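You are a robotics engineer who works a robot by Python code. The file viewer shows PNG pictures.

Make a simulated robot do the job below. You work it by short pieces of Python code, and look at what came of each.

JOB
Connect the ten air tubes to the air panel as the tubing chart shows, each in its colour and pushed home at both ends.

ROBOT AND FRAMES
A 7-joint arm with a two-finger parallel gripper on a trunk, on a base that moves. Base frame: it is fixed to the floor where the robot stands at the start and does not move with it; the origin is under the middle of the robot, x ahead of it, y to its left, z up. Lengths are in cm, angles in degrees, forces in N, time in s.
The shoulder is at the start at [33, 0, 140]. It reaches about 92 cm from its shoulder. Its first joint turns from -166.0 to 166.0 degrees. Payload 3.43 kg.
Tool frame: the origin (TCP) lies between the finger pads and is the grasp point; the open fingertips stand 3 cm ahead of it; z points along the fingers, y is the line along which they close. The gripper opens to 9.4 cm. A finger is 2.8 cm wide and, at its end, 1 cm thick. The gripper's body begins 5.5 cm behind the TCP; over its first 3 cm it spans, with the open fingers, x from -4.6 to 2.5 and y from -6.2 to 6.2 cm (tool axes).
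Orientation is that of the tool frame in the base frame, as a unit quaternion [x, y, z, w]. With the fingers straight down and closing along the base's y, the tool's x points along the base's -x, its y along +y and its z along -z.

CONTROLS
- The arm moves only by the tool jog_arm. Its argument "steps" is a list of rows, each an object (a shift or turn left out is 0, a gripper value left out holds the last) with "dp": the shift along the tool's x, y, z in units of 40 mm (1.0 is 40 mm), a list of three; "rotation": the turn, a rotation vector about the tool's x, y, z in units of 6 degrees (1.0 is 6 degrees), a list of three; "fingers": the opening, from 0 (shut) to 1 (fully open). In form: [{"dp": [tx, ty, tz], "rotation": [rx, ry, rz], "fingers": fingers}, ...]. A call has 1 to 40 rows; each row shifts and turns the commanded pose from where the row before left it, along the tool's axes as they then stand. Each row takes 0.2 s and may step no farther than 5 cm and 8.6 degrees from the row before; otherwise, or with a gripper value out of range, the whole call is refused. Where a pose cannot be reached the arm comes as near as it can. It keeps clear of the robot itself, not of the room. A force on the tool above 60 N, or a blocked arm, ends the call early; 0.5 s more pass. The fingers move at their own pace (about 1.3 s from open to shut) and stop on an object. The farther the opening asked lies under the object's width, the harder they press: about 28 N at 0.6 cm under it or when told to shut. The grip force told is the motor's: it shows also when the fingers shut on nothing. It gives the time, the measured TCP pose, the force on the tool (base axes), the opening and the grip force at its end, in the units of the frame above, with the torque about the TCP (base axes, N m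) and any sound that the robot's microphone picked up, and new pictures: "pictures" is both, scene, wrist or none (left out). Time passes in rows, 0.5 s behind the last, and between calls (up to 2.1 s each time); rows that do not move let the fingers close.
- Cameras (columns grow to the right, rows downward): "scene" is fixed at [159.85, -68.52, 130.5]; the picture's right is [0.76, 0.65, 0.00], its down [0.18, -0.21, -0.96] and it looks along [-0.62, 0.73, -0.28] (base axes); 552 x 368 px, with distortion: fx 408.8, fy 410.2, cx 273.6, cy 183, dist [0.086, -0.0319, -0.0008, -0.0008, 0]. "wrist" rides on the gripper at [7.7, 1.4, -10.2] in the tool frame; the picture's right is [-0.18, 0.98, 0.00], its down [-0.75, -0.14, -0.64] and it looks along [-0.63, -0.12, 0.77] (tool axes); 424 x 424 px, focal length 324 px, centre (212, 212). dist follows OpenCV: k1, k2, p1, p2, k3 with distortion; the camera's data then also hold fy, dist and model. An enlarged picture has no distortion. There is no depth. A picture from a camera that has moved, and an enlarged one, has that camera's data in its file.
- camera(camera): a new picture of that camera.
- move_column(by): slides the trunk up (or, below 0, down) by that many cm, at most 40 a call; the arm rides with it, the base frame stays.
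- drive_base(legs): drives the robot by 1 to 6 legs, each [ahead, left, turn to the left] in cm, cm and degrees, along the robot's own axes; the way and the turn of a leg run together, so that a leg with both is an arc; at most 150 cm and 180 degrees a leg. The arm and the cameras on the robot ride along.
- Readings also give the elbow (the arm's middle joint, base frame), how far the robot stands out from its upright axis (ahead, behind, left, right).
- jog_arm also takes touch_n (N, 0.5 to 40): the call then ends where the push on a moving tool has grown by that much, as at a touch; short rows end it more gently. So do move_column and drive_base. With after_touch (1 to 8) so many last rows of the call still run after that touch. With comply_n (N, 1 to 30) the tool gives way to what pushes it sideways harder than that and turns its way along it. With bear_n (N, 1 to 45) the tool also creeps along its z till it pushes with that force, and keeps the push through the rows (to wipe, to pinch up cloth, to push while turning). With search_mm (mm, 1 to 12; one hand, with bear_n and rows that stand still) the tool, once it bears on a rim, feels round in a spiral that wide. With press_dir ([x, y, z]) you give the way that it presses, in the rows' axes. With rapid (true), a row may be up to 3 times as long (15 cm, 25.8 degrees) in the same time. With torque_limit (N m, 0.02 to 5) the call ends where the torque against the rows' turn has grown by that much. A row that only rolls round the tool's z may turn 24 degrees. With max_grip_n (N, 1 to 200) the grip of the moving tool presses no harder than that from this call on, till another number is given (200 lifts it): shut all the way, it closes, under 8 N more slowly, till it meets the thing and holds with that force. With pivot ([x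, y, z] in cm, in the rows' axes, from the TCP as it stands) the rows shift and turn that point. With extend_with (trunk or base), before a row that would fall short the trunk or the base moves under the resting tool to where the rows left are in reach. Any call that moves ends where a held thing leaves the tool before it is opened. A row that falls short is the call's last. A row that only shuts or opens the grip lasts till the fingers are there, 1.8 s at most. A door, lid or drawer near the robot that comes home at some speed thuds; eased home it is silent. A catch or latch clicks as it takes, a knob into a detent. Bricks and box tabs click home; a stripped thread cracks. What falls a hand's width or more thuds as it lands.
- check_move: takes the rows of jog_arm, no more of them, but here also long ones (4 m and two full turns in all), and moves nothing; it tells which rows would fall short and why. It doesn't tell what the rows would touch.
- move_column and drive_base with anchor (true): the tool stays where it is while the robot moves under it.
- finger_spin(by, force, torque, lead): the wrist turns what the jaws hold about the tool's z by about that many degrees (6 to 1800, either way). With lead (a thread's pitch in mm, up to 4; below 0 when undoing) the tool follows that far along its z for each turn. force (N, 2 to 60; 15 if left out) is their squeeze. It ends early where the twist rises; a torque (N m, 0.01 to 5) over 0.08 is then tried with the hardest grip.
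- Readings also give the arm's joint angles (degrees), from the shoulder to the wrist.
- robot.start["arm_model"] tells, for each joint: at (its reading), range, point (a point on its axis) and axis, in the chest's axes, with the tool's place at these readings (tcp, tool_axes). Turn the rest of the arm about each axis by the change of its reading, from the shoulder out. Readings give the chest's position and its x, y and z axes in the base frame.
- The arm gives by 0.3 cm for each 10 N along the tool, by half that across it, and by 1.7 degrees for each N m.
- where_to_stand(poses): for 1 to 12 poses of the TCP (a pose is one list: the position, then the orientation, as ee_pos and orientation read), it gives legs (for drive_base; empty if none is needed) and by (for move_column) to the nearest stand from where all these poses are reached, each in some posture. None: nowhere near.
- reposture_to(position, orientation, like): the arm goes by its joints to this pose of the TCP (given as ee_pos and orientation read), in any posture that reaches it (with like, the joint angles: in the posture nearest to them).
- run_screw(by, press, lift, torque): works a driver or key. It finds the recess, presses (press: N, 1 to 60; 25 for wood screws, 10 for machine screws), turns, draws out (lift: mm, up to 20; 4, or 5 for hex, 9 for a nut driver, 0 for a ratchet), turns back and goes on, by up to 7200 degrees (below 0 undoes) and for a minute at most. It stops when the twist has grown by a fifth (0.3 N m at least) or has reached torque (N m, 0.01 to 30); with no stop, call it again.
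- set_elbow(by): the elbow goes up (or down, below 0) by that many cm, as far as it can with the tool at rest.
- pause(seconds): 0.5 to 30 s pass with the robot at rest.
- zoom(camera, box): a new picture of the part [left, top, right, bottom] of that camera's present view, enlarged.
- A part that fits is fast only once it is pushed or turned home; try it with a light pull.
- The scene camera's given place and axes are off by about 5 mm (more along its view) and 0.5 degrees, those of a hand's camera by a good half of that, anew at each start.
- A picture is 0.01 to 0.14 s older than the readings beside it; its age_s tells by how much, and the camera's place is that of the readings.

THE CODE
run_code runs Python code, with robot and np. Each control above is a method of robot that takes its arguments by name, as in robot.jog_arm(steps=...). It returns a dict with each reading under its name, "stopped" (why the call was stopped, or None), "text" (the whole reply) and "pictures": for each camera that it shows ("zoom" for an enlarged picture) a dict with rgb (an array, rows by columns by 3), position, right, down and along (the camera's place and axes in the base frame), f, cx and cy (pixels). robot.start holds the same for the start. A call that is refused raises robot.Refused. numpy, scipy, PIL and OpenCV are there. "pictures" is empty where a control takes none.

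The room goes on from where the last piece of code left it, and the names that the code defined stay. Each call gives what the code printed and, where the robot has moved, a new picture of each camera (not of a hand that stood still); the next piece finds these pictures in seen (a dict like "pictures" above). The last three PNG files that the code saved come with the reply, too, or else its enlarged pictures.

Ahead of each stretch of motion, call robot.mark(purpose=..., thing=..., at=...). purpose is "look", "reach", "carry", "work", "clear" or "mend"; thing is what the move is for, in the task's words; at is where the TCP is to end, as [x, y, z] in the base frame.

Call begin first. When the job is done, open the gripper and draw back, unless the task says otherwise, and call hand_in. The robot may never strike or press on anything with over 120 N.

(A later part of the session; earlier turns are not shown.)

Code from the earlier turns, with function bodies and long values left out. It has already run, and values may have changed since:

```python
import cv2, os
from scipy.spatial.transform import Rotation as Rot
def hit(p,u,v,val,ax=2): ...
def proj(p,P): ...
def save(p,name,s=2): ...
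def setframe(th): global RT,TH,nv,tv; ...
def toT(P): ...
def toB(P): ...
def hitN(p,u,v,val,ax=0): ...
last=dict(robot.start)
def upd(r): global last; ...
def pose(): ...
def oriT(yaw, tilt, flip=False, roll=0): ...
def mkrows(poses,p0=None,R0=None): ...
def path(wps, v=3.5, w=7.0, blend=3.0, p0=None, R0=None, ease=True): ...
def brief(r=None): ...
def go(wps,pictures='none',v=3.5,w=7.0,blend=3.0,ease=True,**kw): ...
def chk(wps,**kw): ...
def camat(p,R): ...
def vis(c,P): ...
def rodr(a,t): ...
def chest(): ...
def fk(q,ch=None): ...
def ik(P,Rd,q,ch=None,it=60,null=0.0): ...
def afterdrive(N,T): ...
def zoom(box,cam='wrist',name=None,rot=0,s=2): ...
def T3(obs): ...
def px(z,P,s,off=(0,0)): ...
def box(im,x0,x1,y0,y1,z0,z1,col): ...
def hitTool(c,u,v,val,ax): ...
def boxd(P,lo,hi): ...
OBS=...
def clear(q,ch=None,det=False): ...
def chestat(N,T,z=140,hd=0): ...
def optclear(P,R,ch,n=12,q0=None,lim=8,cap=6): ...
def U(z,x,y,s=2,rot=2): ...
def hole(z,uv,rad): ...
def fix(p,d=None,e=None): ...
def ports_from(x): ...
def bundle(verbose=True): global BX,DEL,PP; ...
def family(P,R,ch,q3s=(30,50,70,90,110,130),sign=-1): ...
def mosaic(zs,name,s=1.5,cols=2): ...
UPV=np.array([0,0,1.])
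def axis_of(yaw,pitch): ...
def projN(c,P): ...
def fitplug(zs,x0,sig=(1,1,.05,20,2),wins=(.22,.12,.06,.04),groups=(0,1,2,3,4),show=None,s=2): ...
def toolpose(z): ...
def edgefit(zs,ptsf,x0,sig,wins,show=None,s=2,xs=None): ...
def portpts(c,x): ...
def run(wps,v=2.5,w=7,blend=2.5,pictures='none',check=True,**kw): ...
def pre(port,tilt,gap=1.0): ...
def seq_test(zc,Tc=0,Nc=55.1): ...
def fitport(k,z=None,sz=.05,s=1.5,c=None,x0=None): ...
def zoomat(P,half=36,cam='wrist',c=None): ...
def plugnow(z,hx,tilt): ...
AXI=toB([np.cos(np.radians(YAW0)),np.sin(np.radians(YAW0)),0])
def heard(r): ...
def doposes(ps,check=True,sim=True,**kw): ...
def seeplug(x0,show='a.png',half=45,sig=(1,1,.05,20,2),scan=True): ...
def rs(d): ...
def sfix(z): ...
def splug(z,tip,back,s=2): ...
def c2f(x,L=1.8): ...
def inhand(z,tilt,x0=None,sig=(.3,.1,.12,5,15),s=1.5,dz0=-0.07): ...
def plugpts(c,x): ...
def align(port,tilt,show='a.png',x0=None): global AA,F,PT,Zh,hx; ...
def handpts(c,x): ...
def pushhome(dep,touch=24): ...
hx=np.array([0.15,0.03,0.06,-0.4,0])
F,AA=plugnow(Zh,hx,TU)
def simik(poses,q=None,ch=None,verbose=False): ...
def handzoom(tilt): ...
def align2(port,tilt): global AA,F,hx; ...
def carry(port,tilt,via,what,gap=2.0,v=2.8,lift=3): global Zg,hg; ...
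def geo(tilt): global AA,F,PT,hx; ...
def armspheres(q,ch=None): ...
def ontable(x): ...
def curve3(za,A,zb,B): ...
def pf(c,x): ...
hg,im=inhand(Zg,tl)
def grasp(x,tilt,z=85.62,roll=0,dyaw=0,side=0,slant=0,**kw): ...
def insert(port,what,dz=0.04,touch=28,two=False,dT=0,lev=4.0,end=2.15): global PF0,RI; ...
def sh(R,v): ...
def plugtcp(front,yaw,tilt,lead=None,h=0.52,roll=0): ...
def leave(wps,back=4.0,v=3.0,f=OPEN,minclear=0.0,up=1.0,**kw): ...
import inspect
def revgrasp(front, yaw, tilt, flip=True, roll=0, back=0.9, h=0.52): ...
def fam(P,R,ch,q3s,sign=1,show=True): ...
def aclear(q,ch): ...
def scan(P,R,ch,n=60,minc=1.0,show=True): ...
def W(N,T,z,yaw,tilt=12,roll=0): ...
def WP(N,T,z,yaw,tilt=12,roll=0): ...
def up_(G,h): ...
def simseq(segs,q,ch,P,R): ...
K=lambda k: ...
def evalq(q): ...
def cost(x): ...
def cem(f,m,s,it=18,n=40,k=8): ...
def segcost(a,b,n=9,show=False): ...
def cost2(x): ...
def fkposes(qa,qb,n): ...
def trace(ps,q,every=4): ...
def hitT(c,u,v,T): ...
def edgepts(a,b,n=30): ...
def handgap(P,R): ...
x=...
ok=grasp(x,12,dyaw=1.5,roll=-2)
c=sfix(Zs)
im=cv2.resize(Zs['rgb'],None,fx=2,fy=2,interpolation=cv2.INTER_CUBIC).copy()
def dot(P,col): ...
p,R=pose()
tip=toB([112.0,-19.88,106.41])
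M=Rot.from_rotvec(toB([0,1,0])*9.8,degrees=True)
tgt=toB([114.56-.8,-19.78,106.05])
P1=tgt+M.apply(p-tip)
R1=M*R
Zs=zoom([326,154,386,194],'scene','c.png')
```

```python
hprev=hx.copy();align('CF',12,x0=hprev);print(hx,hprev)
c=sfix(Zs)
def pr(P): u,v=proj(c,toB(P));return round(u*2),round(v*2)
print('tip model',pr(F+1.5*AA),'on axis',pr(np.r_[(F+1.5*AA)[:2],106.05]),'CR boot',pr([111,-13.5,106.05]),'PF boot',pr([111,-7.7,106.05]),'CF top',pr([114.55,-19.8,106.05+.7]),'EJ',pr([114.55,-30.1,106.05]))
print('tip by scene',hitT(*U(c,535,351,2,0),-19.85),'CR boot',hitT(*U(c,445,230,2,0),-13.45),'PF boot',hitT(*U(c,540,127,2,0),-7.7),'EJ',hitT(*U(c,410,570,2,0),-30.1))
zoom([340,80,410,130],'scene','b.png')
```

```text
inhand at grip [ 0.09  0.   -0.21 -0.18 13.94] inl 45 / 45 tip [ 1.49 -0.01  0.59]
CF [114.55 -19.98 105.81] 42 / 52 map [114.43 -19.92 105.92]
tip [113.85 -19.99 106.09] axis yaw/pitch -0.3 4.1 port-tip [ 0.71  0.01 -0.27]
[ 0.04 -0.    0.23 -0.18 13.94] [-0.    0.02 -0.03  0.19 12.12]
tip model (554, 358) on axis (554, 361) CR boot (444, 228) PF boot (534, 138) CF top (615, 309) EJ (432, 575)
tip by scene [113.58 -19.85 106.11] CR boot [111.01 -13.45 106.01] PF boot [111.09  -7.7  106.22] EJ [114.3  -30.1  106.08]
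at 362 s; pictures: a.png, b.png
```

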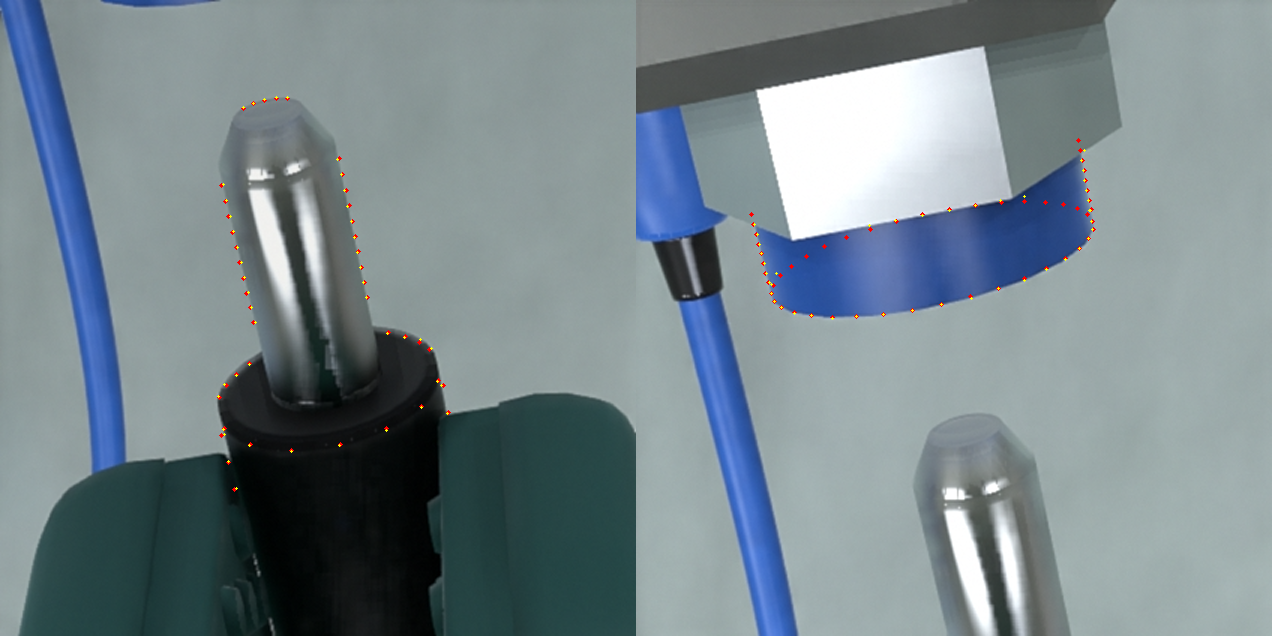

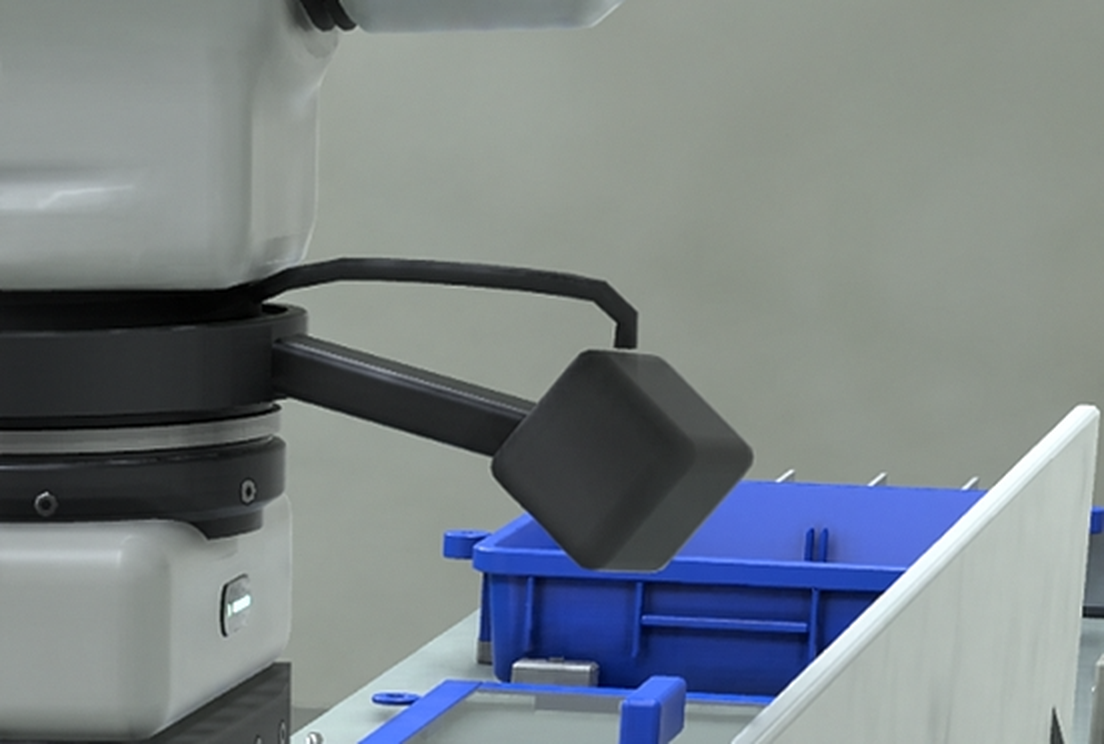

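```python
PT=np.array([PT[0],PT[1],(F+1.5*AA)[2]-0.05])
ok=insert('CF','black air tube into CF',dz=0,two=True,lev=6)
Zs=zoom([326,154,386,194],'scene','c.png')
za=zoomat(toB(PP['CF']-[.5,0,0]),36);save(za['rgb'],'a.png',1)
```

```text
stopped None | T [111.72 -19.95 108.93] | F [-4.29 -2.01  4.  ] | grip 1.0 28.0 | q [12.3, 81.5, -98.1, 97.9, -101.6, 83.7, 86.7] | t 363.6
first stage depth 0.45 []
stopped None | T [112.83 -19.87 109.  ] | F [-14.75  -4.31   4.1 ] | grip 1.0 27.4 | q [12.1, 81.5, -97.8, 95.3, -100.3, 83.8, 84.0] | t 365.1
CF ['heard: snap'] depth 1.56 [ 1.56 -0.04  0.24] M [-0.29, 0.43, -0.14]
at 365 s; pictures: scene, wrist, c.png, a.png
```

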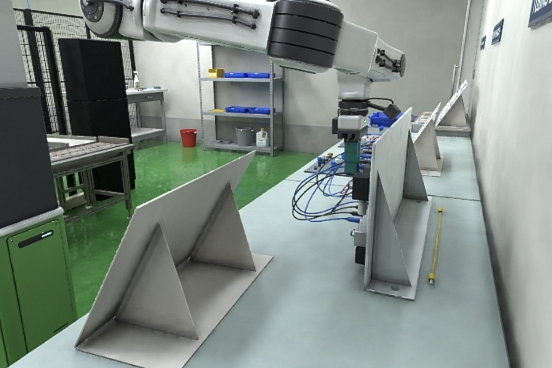

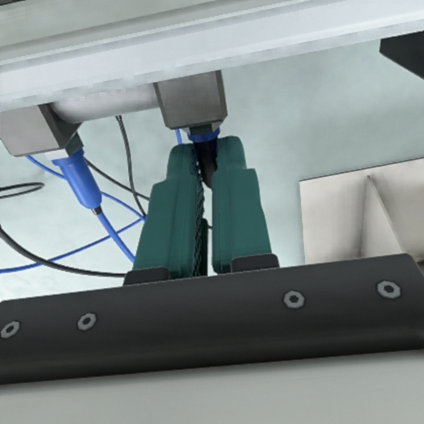

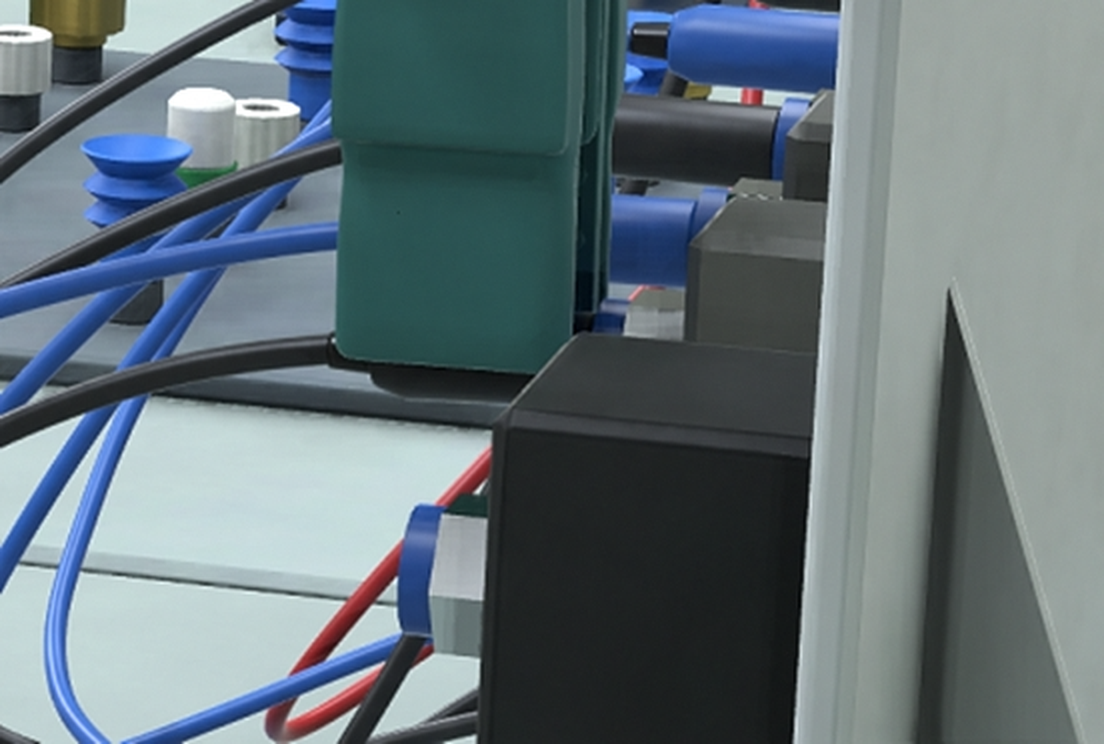

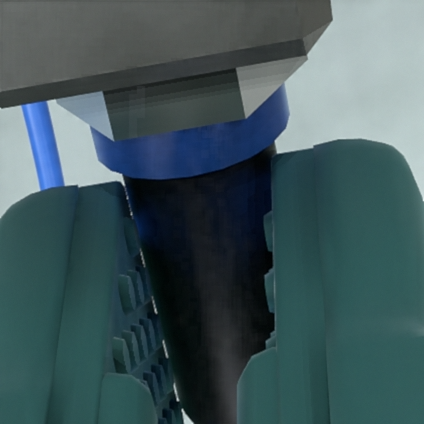

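```python
def ygrasp(front,yaw,tilt=35,dy=0,roll=0,back=0.7,h=.52):
    # hand heads against the plug (camera over the tube); the pads' low corner lies 'back' behind the sleeve's front
    R=oriT(yaw+180+dy,tilt,True,roll);a=axis_of(yaw,0);ah=axis_of(yaw+180+dy,0)
    mid=toB(front)-a*(back+.5);low=mid-ah*.5-UPV*h
    return low-R.apply([-1.4,0,3]),R
xy=np.array([132.55,-26.19,85.6,-90.9,0])
for tl,dy,rl in [(35,0,0),(35,8,0),(35,8,4),(35,12,4),(40,8,4),(30,8,4),(35,8,-4)]:
    G=ygrasp(xy[:3],xy[3],tl,dy,rl);print(tl,dy,rl,toT(G[0]).round(1),handgap(*G),'W7',toT(G[0]+G[1].apply([0,0,-20.5])).round(1))
GE=ygrasp(xy[:3],xy[3],35,8,4)
p,R=pose()
segY=[('toE',[(p+R.apply([0,0,-4])+UPV,R,None),W(109,-31,115,12,12),W(113,-45,114,42,22),W(127,-45,106,84,33),W(133.5,-35,98,97,35,4),up_(GE,4.5),up_(GE,0)]),
('drag',[up_(GE,3),W(134,-40,96,95,35),W(133,-58,106,85,30),W(126,-70,104,60,28),W(114,-73,92,40,30),W(113,-73,88.4,38,35)])]
q=simseq(segY,np.array(last['joint angles']),chest(),p,R)
```

```text
35 0 0 [132.6 -26.1  88.3] ('gusset', 0.9) W7 [132.4 -37.8 105.1]
35 8 0 [132.7 -26.1  88.3] ('gusset', 1.8) W7 [134.2 -37.7 105.1]
35 8 4 [132.9 -26.   88.3] ('gusset', 2.3) W7 [135.5 -37.6 105.1]
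35 12 4 [133.  -26.   88.3] ('gusset', 2.7) W7 [136.4 -37.3 105.1]
40 8 4 [133.  -26.3  88.3] ('gusset', 2.3) W7 [135.7 -39.2 103.9]
30 8 4 [132.9 -25.7  88.4] ('gusset', 2.3) W7 [135.4 -35.8 106.1]
35 8 -4 [132.5 -26.1  88.3] ('gusset', 1.2) W7 [132.8 -37.9 105.1]
toE arm ('panel', 3.1, 12, 28, 29) hand ('cyl', 0.1, 0) err 0.2 q [  -2   58 -120    7  -25   64 -108] el [106. -44. 119.] 
      min [  -2   58 -120    7 -109   51 -108] max [ 63  91 -92 128 -25  87  84]
drag arm ('neigh', 0.6, 22, 26, 27) hand ('neigh', 0.1, 26) err 173.1 q [  -9   47  114   94  159  102 -140] el [102. -47. 114.] 
      min [-151   47  -57    2  -72   96 -151] max [  -9  113  114   99  161  115 -120]
at 365 s; pictures: none, as the robot has not moved
```

```python
p,R=pose();q0=np.array(last['joint angles']);cp,cR=chest()
s1=[('out',[(p+R.apply([0,0,-4])+UPV,R,None),W(109,-31,115,12,12),W(112,-44,113,42,22),W(118,-47,109,68,29)])]
q=simseq(s1,q0,(cp,cR),p,R)
DV=toB([6.5,0,0]);ch2=(cp+DV,cR);P_,R_,_=s1[0][1][-1];P_=P_+DV
GT=plugtcp([130,-42,85.62],80,36);GV=plugtcp(PP['V5'],0,35,roll=0);GI=plugtcp([108,-60,85.62],-85,12)
segY=[('toE',[W(130,-44,103,88,34),W(133.5,-35,97,97,35,4),up_(GE,4.5),up_(GE,0)]),
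('drag',[up_(GE,3),W(134,-40,97,95,35),W(133,-58,108,85,30),W(127,-69,106,65,25),W(118,-72,93,50,25),W(117,-72,88.4,48,25)]),
('toG',[W(118,-70,96,55,30),W(128,-48,96,78,36),up_(GT,4),up_(GT,0)]),
('V5',[up_(GT,3),WP(122,-44,92,55,36),WP(112,-38,93,25,36),WP(110,-28,93.2,3,35),WP(111.5,-24.6,93.1,0,35),(*GV,None)]),
('toI',[W(109,-25,101,0,30),W(109,-40,104,-30,18),W(108,-55,98,-75,12),up_(GI,4),up_(GI,0)]),
('EJ',[up_(GI,3),WP(108,-52,98,-60),WP(106,-38,106,-20),WP(109,-30.5,106.3,0),K('EJ')])]
q=simseq(segY,q,ch2,P_,R_)
```

```text
out arm ('panel', 6.2, 22, 0, 16) hand ('cyl', 0.1, 0) err 0.0 q [  66   84 -109  108  -86   48  -32] el [ 93. -80. 135.] 
      min [  12   82 -109   96 -110   48  -32] max [ 66  91 -95 129 -86  87  84]
toE arm ('wall', 2.3, 18, 8, 14) hand ('gus01', 1.8, 13) err 0.0 q [  20   56 -102   46  -67   54  -86] el [111. -55. 119.] 
      min [  20   56 -109   46  -85   49  -86] max [  65   82 -102  105  -67   59  -37]
drag arm ('neigh', 2.5, 22, 26, 27) hand ('neigh', 1.7, 26) err 0.0 q [  93   66 -121   81  -86   43  -65] el [ 83. -81. 123.] 
      min [  22   58 -121   49  -86   43  -84] max [  93   80 -102   86  -68   66  -63]
toG arm ('neigh', 3.3, 22, 0, 16) hand ('neigh', 2.2, 0) err 0.0 q [  57   55 -110   69  -78   48  -79] el [101. -71. 118.] 
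      min [  57   55 -121   69  -85   44  -79] max [  94   70 -110   90  -78   50  -65]
V5 arm ('chart16', -5.1, 5, 11, 17) hand ('manif', 0.1, 16) err 16.0 q [  19   59 -114  120 -162   98  106] el [112. -55. 120.] 
      min [  18   37 -139   71 -164   34  -77] max [ 101   66 -110  138  -79  101  109]
toI arm ('chart17', -0.8, 9, 18, 19) hand ('manif', 0.6, 0) err 0.0 q [  87   56 -122  115 -145   88  127] el [ 86. -77. 118.] 
      min [  19   56 -122  115 -160   88  106] max [  87   61 -107  136 -138  108  128]
EJ arm ('chart17', -0.2, 9, 0, 18) hand ('cyl', 0.4, 17) err 0.0 q [  32   65  -93  127 -124  103   90] el [112. -63. 124.] 
      min [  32   56 -122  116 -144   89   90] max [  87   65  -93  143 -124  113  127]
at 365 s; pictures: none, as the robot has not moved
```

```python
c=sfix(Zs)
def hitNn(c,u,v,N):
    o=toT(np.array(c['position']));p=toT(hit(c,u,v,85));return o+(p-o)*(N-o[0])/(p[0]-o[0])
print('ej right-front top',hitNn(*U(c,497,420,2,0),115.4),'left-front top',hitNn(*U(c,578,336,2,0),115.4),'CF cap',hitT(*U(c,688,245,2,0),-21))
OBS['cyl']=([115.3,-21.5,103.5],[121,33.5,108.3]);OBS['ej']=([115.3,-32.8,97],[121,-27.4,109]);OBS['ejport']=([114.3,-30.9,105.2],[116,-29.3,106.9])
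OBS['plugs']=([110.8,-20.5,105.4],[116,32,106.7]);OBS['manif']=([115.3,-27.5,86],[121,29,95.5])
p,R=pose();q0=np.array(last['joint angles']);cp,cR=chest()
q=simseq(s1,q0,(cp,cR),p,R)
for dz in (-9,):
    DV=UPV*dz;ch2=(cp+DV,cR);P_,R_,_=s1[0][1][-1];P_=P_+DV
    q1=simseq([('toE',[W(128,-45,99,86,34),W(133.5,-35,95.5,97,35,4),up_(GE,4.5),up_(GE,0)]),('drag1',[up_(GE,3),W(134,-40,94,95,35),W(133,-52,97,90,32)])],q,ch2,P_,R_)
    P_,R_,_=W(133,-52,97-dz,90,32)
    TV=34;GT=plugtcp([130,-42,85.62],80,TV);GV=plugtcp(PP['V5']+[-.1,0,.13],0,TV,roll=-3);GVp=(GV[0]-AXI*2.5,GV[1])
    print(toT(GV[0]+GV[1].apply([0,0,-20.5])))
    q2_=simseq([('drag2',[W(131,-63,107,78,27),W(126,-70,103,62,22),W(119,-72,93,50,22),W(118,-72,88.4,48,22)]),('toG',[W(119,-70,96,55,26),W(128,-48,96,78,TV),up_(GT,4),up_(GT,0)])],q1,(cp,cR),P_,R_)
    for q3 in (None,-135):
        qq=q2_ if q3 is None else fam(*GT,(cp,cR),(q3,))[0][0]
        qq=simseq([('V5',[up_(GT,3),W(120,-45,95,55,27),W(112,-38,96,28,24),W(109.5,-30,96,10,27,-1),(*GVp,None),(*GV,None)]),
        ('toI',[(GV[0]+GV[1].apply([0,0,-2])+toB([0,-1,0]),oriT(0,30,True,-3),None),W(110,-31,101,0,24),W(109,-42,103,-35,16),W(108,-55,98,-75,12),up_(GI,4),up_(GI,0)]),
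        ('EJ',[up_(GI,3),WP(108,-52,98,-60),WP(106,-38,106,-20),WP(109,-30.5,106.3,0),K('EJ')])],qq,(cp,cR),*GT)
```

```text
ej right-front top [115.4  -31.05 108.22] left-front top [115.4  -26.57 108.11] CF cap [115.64 -21.   107.96]
out arm ('panel', 6.2, 22, 0, 16) hand ('plugs', 0.5, 0) err 0.0 q [  66   84 -109  108  -86   48  -32] el [ 93. -80. 135.] 
      min [  12   82 -109   96 -110   48  -32] max [ 66  91 -95 129 -86  87  84]
toE arm ('wall', 2.6, 18, 9, 15) hand ('gus01', 1.8, 14) err 0.0 q [ 15  65 -98  40 -61  62 -85] el [108. -53. 115.] 
      min [  15   65 -108   40  -84   49  -85] max [ 65  83 -98 105 -61  67 -36]
drag1 arm ('wall', 3.0, 18, 1, 12) hand ('gus01', 2.2, 0) err 0.0 q [  47   75 -100   58  -65   69  -88] el [102. -72. 121.] 
      min [  16   66 -100   42  -65   62  -88] max [ 47  75 -99  58 -62  69 -82]
[ 99.92 -23.58 112.75]
drag2 arm ('neigh', 3.1, 22, 14, 15) hand ('neigh', 2.1, 14) err 0.0 q [  80   66 -117   69  -83   45  -63] el [ 84. -80. 124.] 
      min [  49   66 -117   59  -83   45  -87] max [  80   78 -100   74  -65   69  -61]
toG arm ('neigh', 3.9, 22, 0, 16) hand ('neigh', 2.8, 0) err 0.0 q [  44   57 -104   53  -72   51  -85] el [ 99. -67. 119.] 
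      min [  44   57 -116   53  -83   46  -85] max [  81   71 -104   78  -72   52  -63]
V5 arm ('chart17', 0.2, 5, 12, 17) hand ('ej', 0.6, 10) err 0.1 q [  24   52 -104  112 -164   96   87] el [103. -57. 117.] 
      min [  24   48 -120   55 -164   37  -83] max [  57   75 -104  121  -72   97   88]
toI arm ('chart17', -4.8, 10, 19, 20) hand ('manif', 1.7, 0) err 0.0 q [  86   44 -108  107 -150   95  113] el [ 80. -72. 112.] 
      min [  25   44 -108  107 -161   95   83] max [  86   56  -98  126 -141  108  113]
EJ arm ('chart17', -4.2, 10, 0, 18) hand ('ejport', 0.3, 17) err 0.0 q [  33   60  -85  117 -128  104   75] el [104. -62. 122.] 
      min [  33   44 -107  108 -150   96   75] max [  86   60  -85  134 -128  115  113]
    [  38   71 -135   59  -29   34 -100] ('table', 10.6, 22) elbow [104. -67. 126.] 
V5 arm ('chart17', -3.2, 18, 14, 17) hand ('ej', 0.6, 10) err 9.5 q [  18   64 -130  119   18  -92  -60] el [107. -56. 122.] 
      min [  18   64 -147   61  -39  -93  -98] max [  42   98 -130  129   18   34  -52]
toI arm ('chart17', -2.8, 12, 19, 20) hand ('manif', 1.7, 0) err 0.0 q [  77   58 -132  119   34  -86  -33] el [ 85. -77. 119.] 
      min [  20   58 -132  119   20  -98  -64] max [  77   70 -123  140   40  -86  -32]
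EJ arm ('chart17', -2.2, 12, 0, 18) hand ('ejport', 0.3, 17) err 4.0 q [  34   69 -105  135   53  -98  -79] el [105. -64. 126.] 
      min [  34   59 -132  121   34 -107  -79] max [  77   69 -105  147   53  -87  -32]
at 365 s; pictures: none, as the robot has not moved
```

```python
GE=ygrasp(xy[:3],xy[3],35,6,3);print(handgap(*GE))
robot.mark(purpose='reach',thing='yellow air tube behind the panel',at=GE[0].tolist())
wp=[(w[0],w[1],0.24) for w in [W(108.5,-30,115.5,10,11),W(112,-44,113,42,22),W(119,-47,109,68,29)]]
r=leave(wp,back=4,up=1.5,v=3.0,minclear=1.5,f=0.24)
if r and not r['stopped']:
    r=upd(robot.move_column(by=-9));brief(r);print(toT(np.array(last['elbow'])),toT(np.array(last['chest position'])))
    p,R=pose()
    wpE=[W(128,-45,99,84,34),W(132.7,-35,95.5,93,35,2),up_(GE,4.5)]
    simseq([('toE',wpE+[up_(GE,0)])],np.array(last['joint angles']),chest(),p,R)
    print([handgap(a,b) for a,b,c in path(wpE,v=2.5)])
```

```text
('gusset', 2.0)
worst ('hand-panel', 6.2, 0, 15) err 0.03 qend [  65.   83. -108.  106.  -86.   49.  -33.] qmin [  14.   83. -108.  101. -110.   48.  -33.] qmax [ 65.  91. -94. 129. -86.  87.  86.] elbow [ 94. -80. 135.]
stopped None | T [119.1 -46.9 108.9] | F [ 1.08 -0.23 -1.6 ] | grip 2.3 0.0 | q [65.0, 83.4, -108.3, 105.8, -85.9, 48.9, -32.6] | t 369.6
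stopped None | T [119.1  -46.92  99.75] | F [-0.23 -1.4  -0.1 ] | grip 2.3 0.1 | q [65.0, 83.2, -108.2, 105.8, -86.3, 48.9, -32.4] | t 371.3
[ 93.86 -79.84 125.67] [ 75.22 -47.87 131.06]
toE arm ('wall', 3.4, 18, 10, 14) hand ('gus01', 1.4, 13) err 0.0 q [ 18  65 -98  44 -64  60 -82] el [108. -55. 115.] 
      min [  18   65 -108   44  -84   50  -82] max [ 64  82 -98 103 -64  62 -37]
[('panel end', 6.1), ('panel end', 6.3), ('panel end', 7.1), ('panel end', 7.6), ('panel end', 7.7), ('panel end', 7.6), ('gusset', 7.5), ('gusset', 6.0), ('gusset', 4.7), ('gusset', 3.7), ('gusset', 3.3), ('gusset', 2.9), ('gusset', 3.6), ('gusset', 3.5), ('gusset', 3.3)]
at 371 s; pictures: scene, wrist
```

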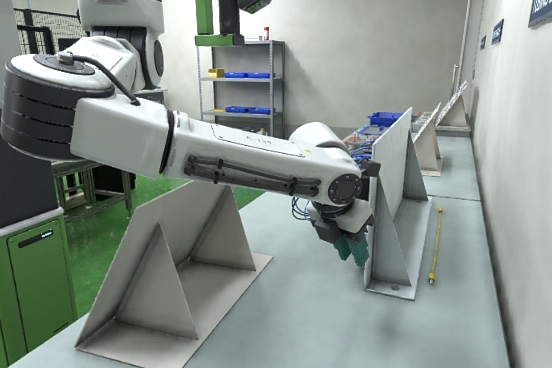

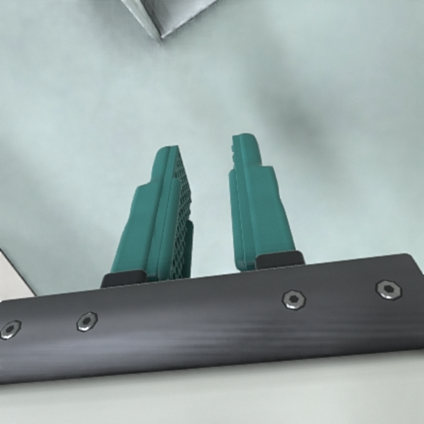

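```python
r=doposes(path(wpE,v=2.2,blend=2.5))
plugpts.ahead=False
z=zoomat(toB([132.55,-25.4,85.6]),60);save(z['rgb'],'a.png',2);ZYw=z
zoom([360,150,500,310],'scene','b.png')
print(proj(fix(z),toB([132.55,-26.19,85.6]))*2 if False else [np.round(np.array(proj(fix(z),toB(P_)))*2) for P_ in ([132.53,-27.69,85.6],[132.55,-26.19,85.6],[132.6,-23.3,85.6])])
```

```text
worst ('hand-gus02', 2.7, 15, 16) err 0.03 qend [ 20.  69. -98.  51. -65.  61. -76.] qmin [  20.   69. -108.   51.  -85.   50.  -76.] qmax [ 64.  82. -98. 104. -65.  62. -36.] elbow [109. -57. 117.]
stopped None | T [132.57 -25.82  93.17] | F [-0.24 -0.45  0.4 ] | grip 2.3 0.1 | q [20.7, 69.0, -97.6, 51.8, -65.4, 60.6, -76.2] | t 374.9
[array([442., 668.]), array([436., 502.]), array([425., 175.])]
at 375 s; pictures: scene, wrist, a.png, b.png
```

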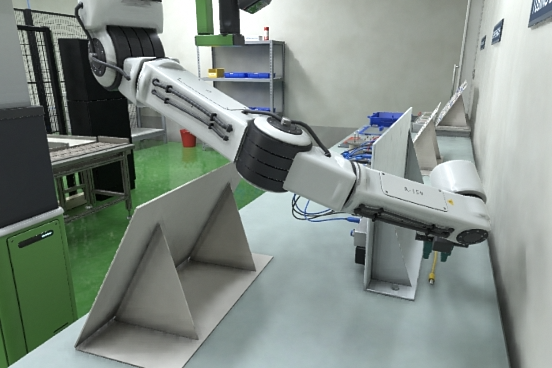

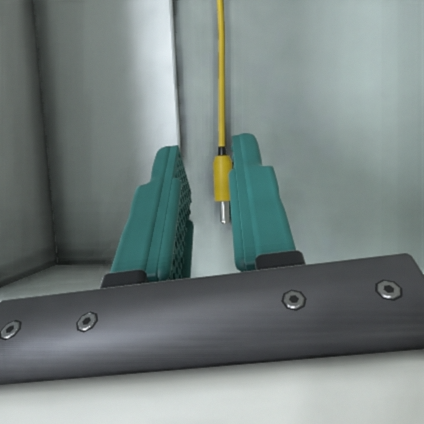

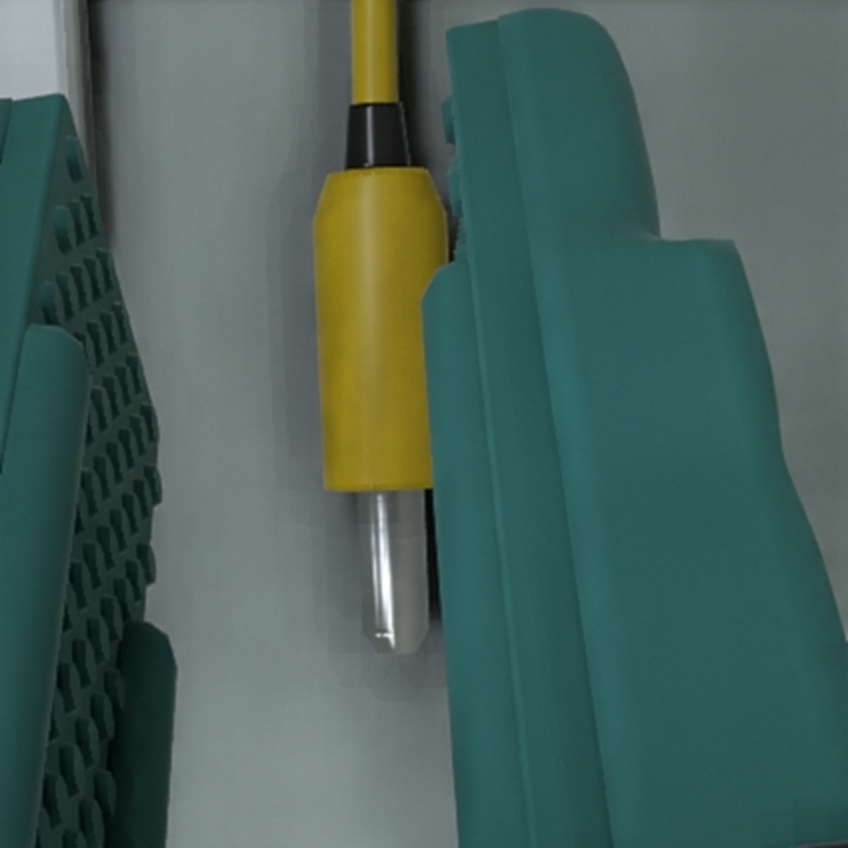

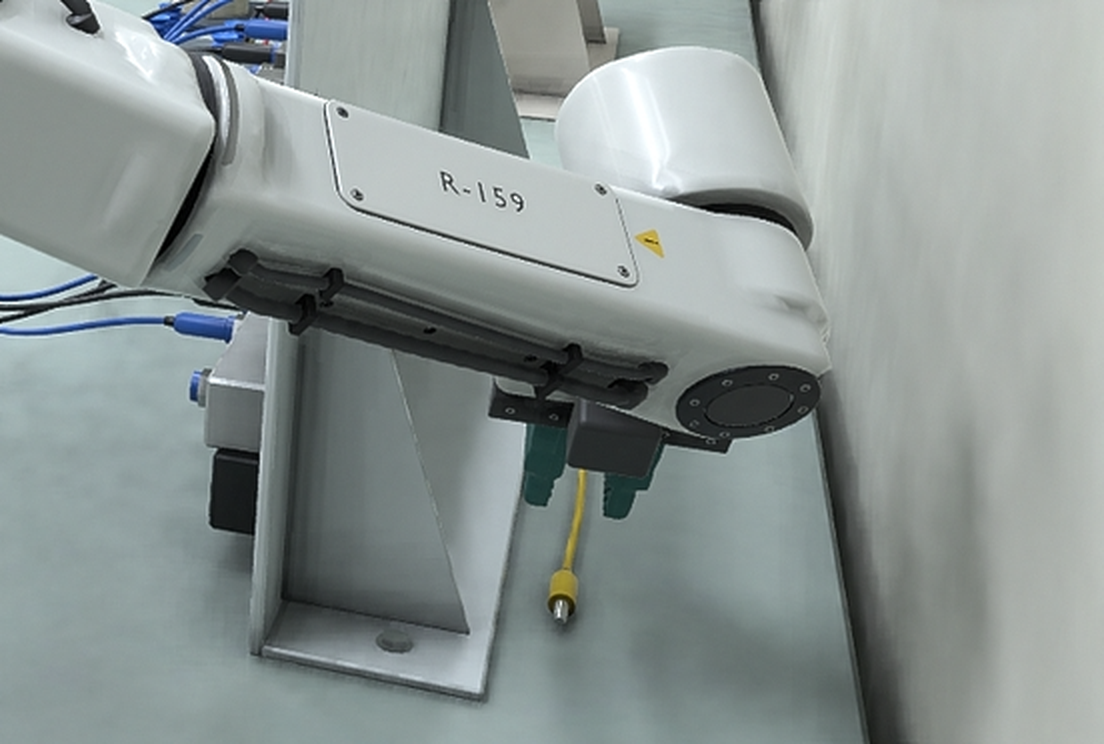

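```python
c=fix(ZYw);fr=toT(hit(*U(c,386,490,2,0),85.57));bk=toT(hit(*U(c,378,168,2,0),85.57));print(fr,bk,'foot edge',toT(hit(*U(c,88,100,2,0),85.3)))
yw=np.degrees(np.arctan2(*(fr-bk)[[1,0]]));print(yw)
G=ygrasp([fr[0]+.15,fr[1],85.62],yw,35,6,3,back=.75);print(toT(G[0]),handgap(*G))
ps=path([(G[0]+UPV*2,G[1],None),(G[0]+UPV*.6,G[1],None)],v=1.0,blend=.8,ease=False)+[(G[0]+UPV*d,G[1],None) for d in(.35,.2,.07,-.05,-.15,-.24)]
r=doposes(ps,touch_n=2.0)
dz=pose()[0][2]-G[0][2];print('height off',round(dz,2))
if dz<.35:
    R=pose()[1];r=upd(robot.jog_arm(steps=[{'dp':(R.inv().apply(UPV*.02)/4).tolist(),'fingers':0.0},{'fingers':0.0}]))
    if last['grip_width']>1.3 or last['finger_force']<20: r=upd(robot.jog_arm(steps=[{'fingers':0.0}]))
    brief(r)
zoom([360,150,500,310],'scene','b.png')
```

```text
[132.11 -26.07  85.57] [132.19 -23.22  85.57] foot edge [129.53 -22.4   85.3 ]
-91.52791744709745
[132.55 -25.88  88.36] ('gusset', 1.6)
worst ('hand-gus01', 1.0, 7, 11) err 0.02 qend [ 18.  65. -98.  45. -65.  59. -81.] qmin [ 18.  65. -98.  45. -65.  59. -81.] qmax [ 20.  68. -98.  51. -65.  60. -76.] elbow [108. -55. 115.]
stopped stopped in row 10: the force on the tool changed by as much as was asked; the commanded pose now lies on the row's line, as far along as the tool got | T [132.62 -25.93  88.34] | F [-1.25 -0.97  1.  ] | grip 2.26 0.1 | q [18.1, 64.7, -97.6, 44.6, -64.8, 59.2, -81.1] | t 378.2
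height off -0.02
stopped None | T [132.66 -25.94  88.39] | F [-0.09 -0.29 -0.4 ] | grip 0.99 28.0 | q [18.1, 64.8, -97.5, 44.6, -64.8, 59.2, -81.0] | t 379.4
at 379 s; pictures: scene, wrist, b.png
```

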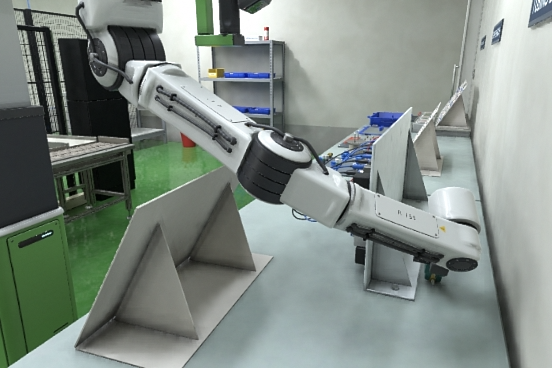

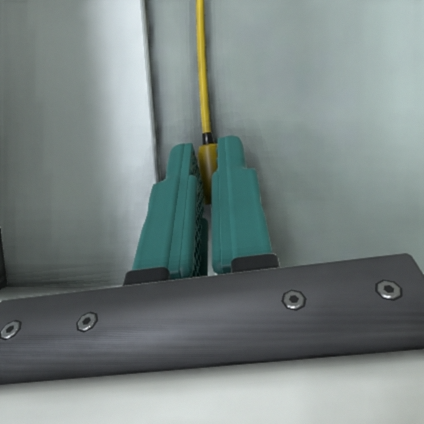

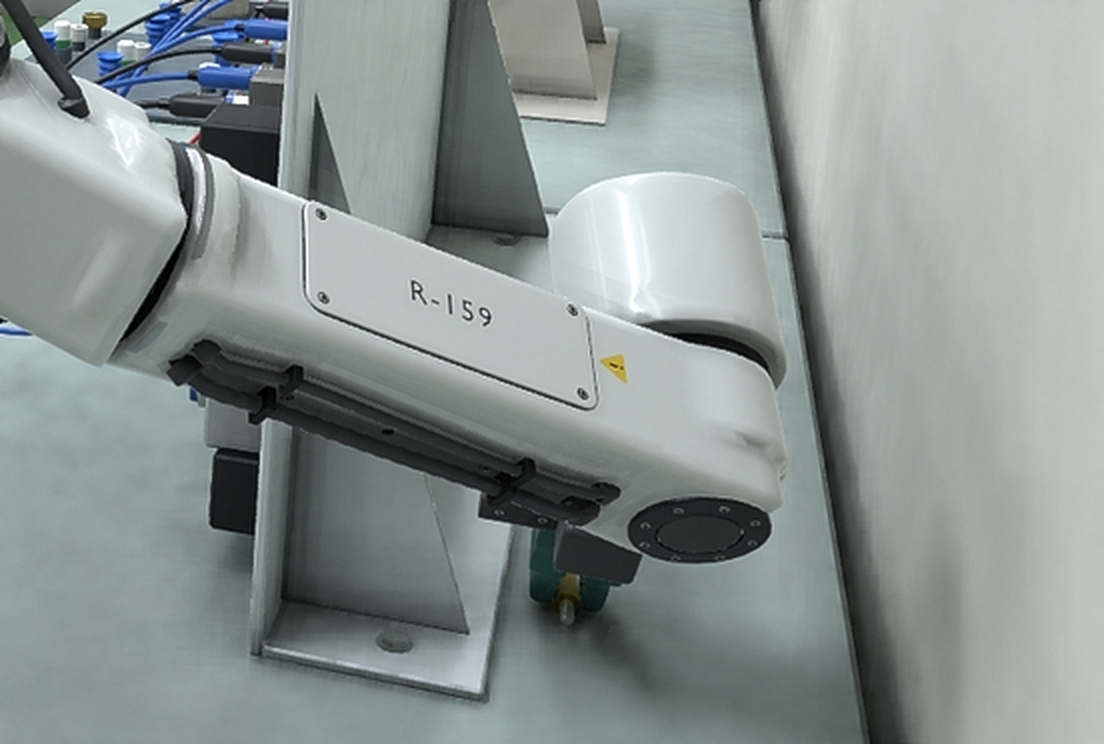

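```python
p,R=pose()
wp=[(p+UPV*3,R,None),W(133,-39,94.5,92,33),W(132.5,-58,100,88,20),W(130,-67,102.5,82,8)]
q=simseq([('drag1',wp)],np.array(last['joint angles']),chest(),p,R)
cp,cR=chest();P_,R_,_=W(130,-67,111.5,82,8)
GT=plugtcp([131,-29,85.62],85,34)
q=simseq([('lay',[W(120,-67.5,101,68,10),W(111,-66,91.5,58,14),W(110,-66,89,57,15)]),('toG',[W(111,-65,95,60,18),W(125,-45,96,80,32),up_(GT,4),up_(GT,0)])],q,(cp+UPV*9,cR),P_,R_);print(handgap(*GT))
robot.mark(purpose='carry',thing='yellow air tube, out from behind the panel',at=toB([110,-66,89]).tolist())
ps=path(wp,v=2.4,blend=3);simik(ps[3:])
if simik.worst[1]>2:
    r=doposes(ps,sim=False)
    if r and not r['stopped'] and last['grip_width']>.9:
        r=upd(robot.move_column(by=9));brief(r)
zoom([350,190,500,330],'scene','b.png')
```

```text
drag1 arm ('wall', 3.7, 18, 1, 18) hand ('gus01', 1.7, 0) err 0.0 q [  57   89 -106   67  -76   73  -76] el [ 98. -77. 130.] 
      min [  19   66 -106   47  -76   60  -81] max [ 57  89 -98  67 -65  73 -76]
lay arm ('chart17', 4.8, 12, 12, 13) hand ('neigh', 9.2, 12) err 0.0 q [  83   72 -125   91  -99   46  -46] el [ 82. -82. 127.] 
      min [  58   72 -125   68  -99   46  -74] max [  83   89 -106   92  -77   72  -46]
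toG arm ('chart17', 5.4, 12, 0, 19) hand ('gus02', 1.7, 18) err 0.0 q [ 27  56 -98  47 -74  49 -80] el [104. -59. 119.] 
      min [  27   56 -125   47  -98   46  -80] max [ 84  76 -98  96 -74  51 -47]
('gusset', -0.2)
worst ('hand-gus03', 3.0, 0, 19) err 0.01 qend [  57.   89. -105.   67.  -76.   73.  -76.] qmin [  26.   69. -105.   54.  -76.   61.  -81.] qmax [ 57.  89. -99.  67. -67.  73. -76.] elbow [ 98. -77. 130.]
stopped None | T [129.83 -67.08 102.5 ] | F [-0.14 -1.11  0.2 ] | grip 0.99 28.2 | q [57.5, 89.0, -104.9, 67.2, -77.0, 73.7, -75.1] | t 384.2
stopped None | T [129.88 -67.   111.47] | F [-0.22 -0.04 -0.7 ] | grip 0.99 27.9 | q [57.3, 89.8, -105.9, 67.2, -75.9, 73.1, -75.2] | t 385.9
at 386 s; pictures: scene, wrist, b.png
```

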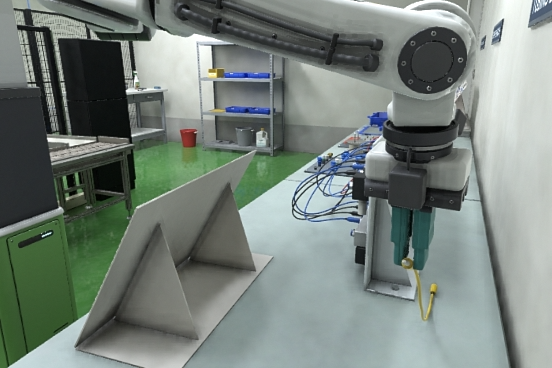

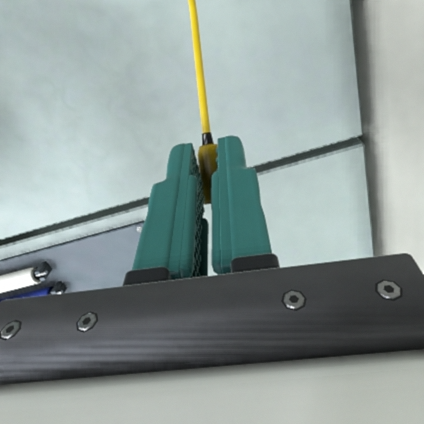

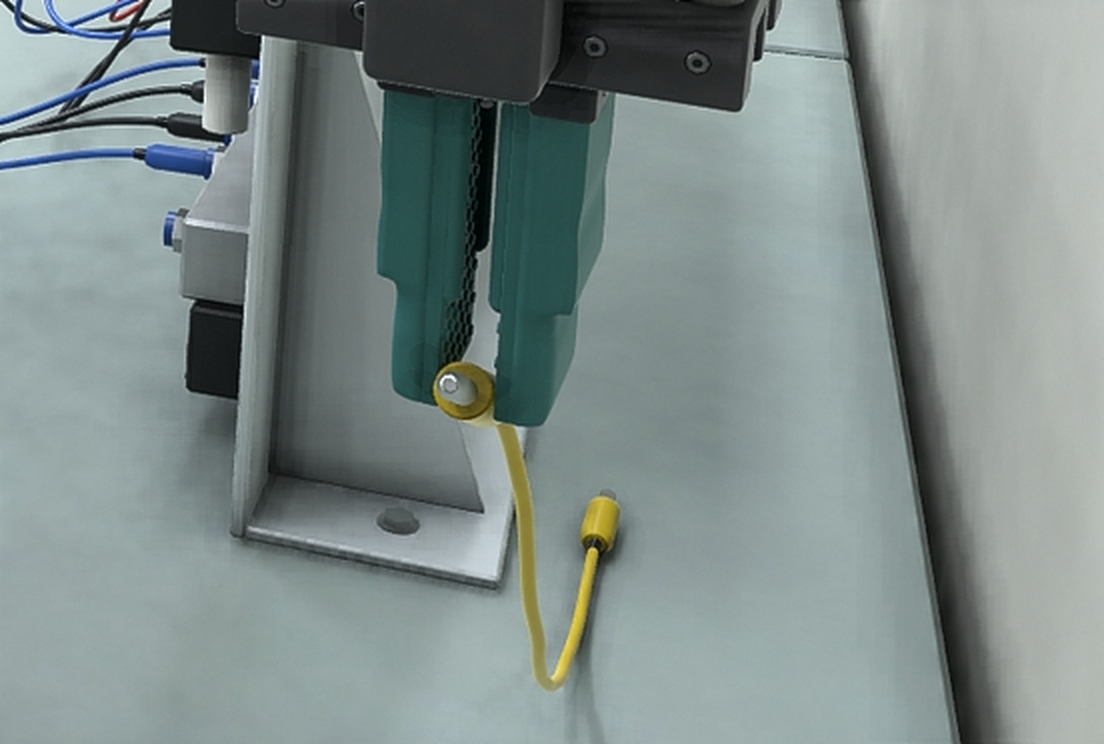

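```python
OBS['neigh']=([76,-140,85],[118,-81,91])
p,R=pose()
wp=[W(128,-75.5,112,78,7),W(122,-77,103,62,10),W(117,-75.5,93.5,48,14),W(116.3,-75,89.6,46,16)]
ps=path(wp,v=2.2,blend=3);simik(ps)
robot.mark(purpose='carry',thing='yellow air tube, out from behind the panel',at=wp[-1][0].tolist())
if simik.worst[1]>2.5: r=doposes(ps,sim=False)
ZS=zoom([340,250,490,350],'scene','b.png')
```

```text
worst ('hand-neigh', 3.2, 17, 18) err 0.03 qend [  81.   70. -118.   71.  -87.   48.  -56.] qmin [  58.   70. -118.   63.  -87.   48.  -80.] qmax [  81.   90. -106.   74.  -75.   74.  -56.] elbow [ 84. -81. 126.]
stopped None | T [116.39 -75.05  89.65] | F [-0.7   0.11 -0.6 ] | grip 0.99 28.0 | q [80.6, 70.4, -117.9, 72.0, -87.3, 48.3, -56.1] | t 390.1
at 390 s; pictures: scene, wrist, b.png
```

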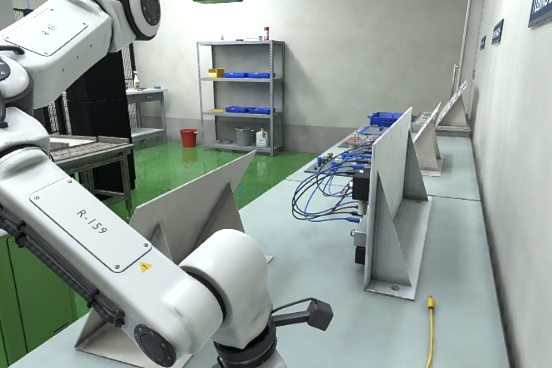

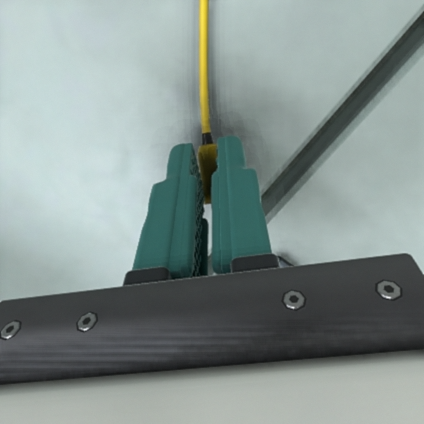

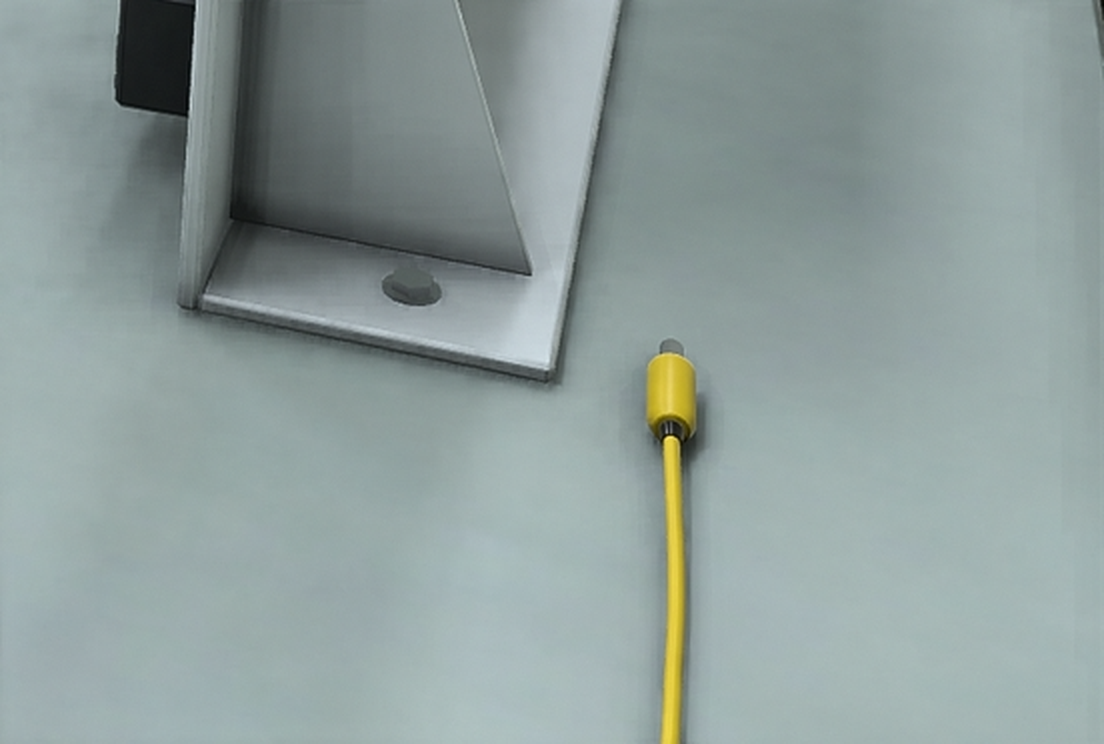

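```python
ZS=zoom([410,290,455,320],'scene','b.png')
p,R=pose()
wp=[W(114.8,-73.6,89.2,45,17),W(114,-72.8,88.75,44,18)]
ps=path(wp,v=1.0,blend=1)
robot.mark(purpose='carry',thing='yellow air tube, out from behind the panel',at=wp[-1][0].tolist())
r=doposes(ps)
ZS=zoom([410,290,455,320],'scene','b.png')
```

```text
worst ('hand-neigh', 2.9, 2, 6) err 0.03 qend [  84.   69. -120.   78.  -90.   45.  -51.] qmin [  81.   69. -120.   72.  -90.   45.  -56.] qmax [  84.   70. -118.   78.  -88.   48.  -51.] elbow [ 81. -81. 125.]
stopped None | T [113.91 -73.    88.94] | F [ 0.92 -0.08  3.4 ] | grip 0.99 27.8 | q [84.9, 69.6, -120.3, 78.2, -90.0, 44.7, -51.1] | t 391.7
at 392 s; pictures: scene, wrist, b.png
```

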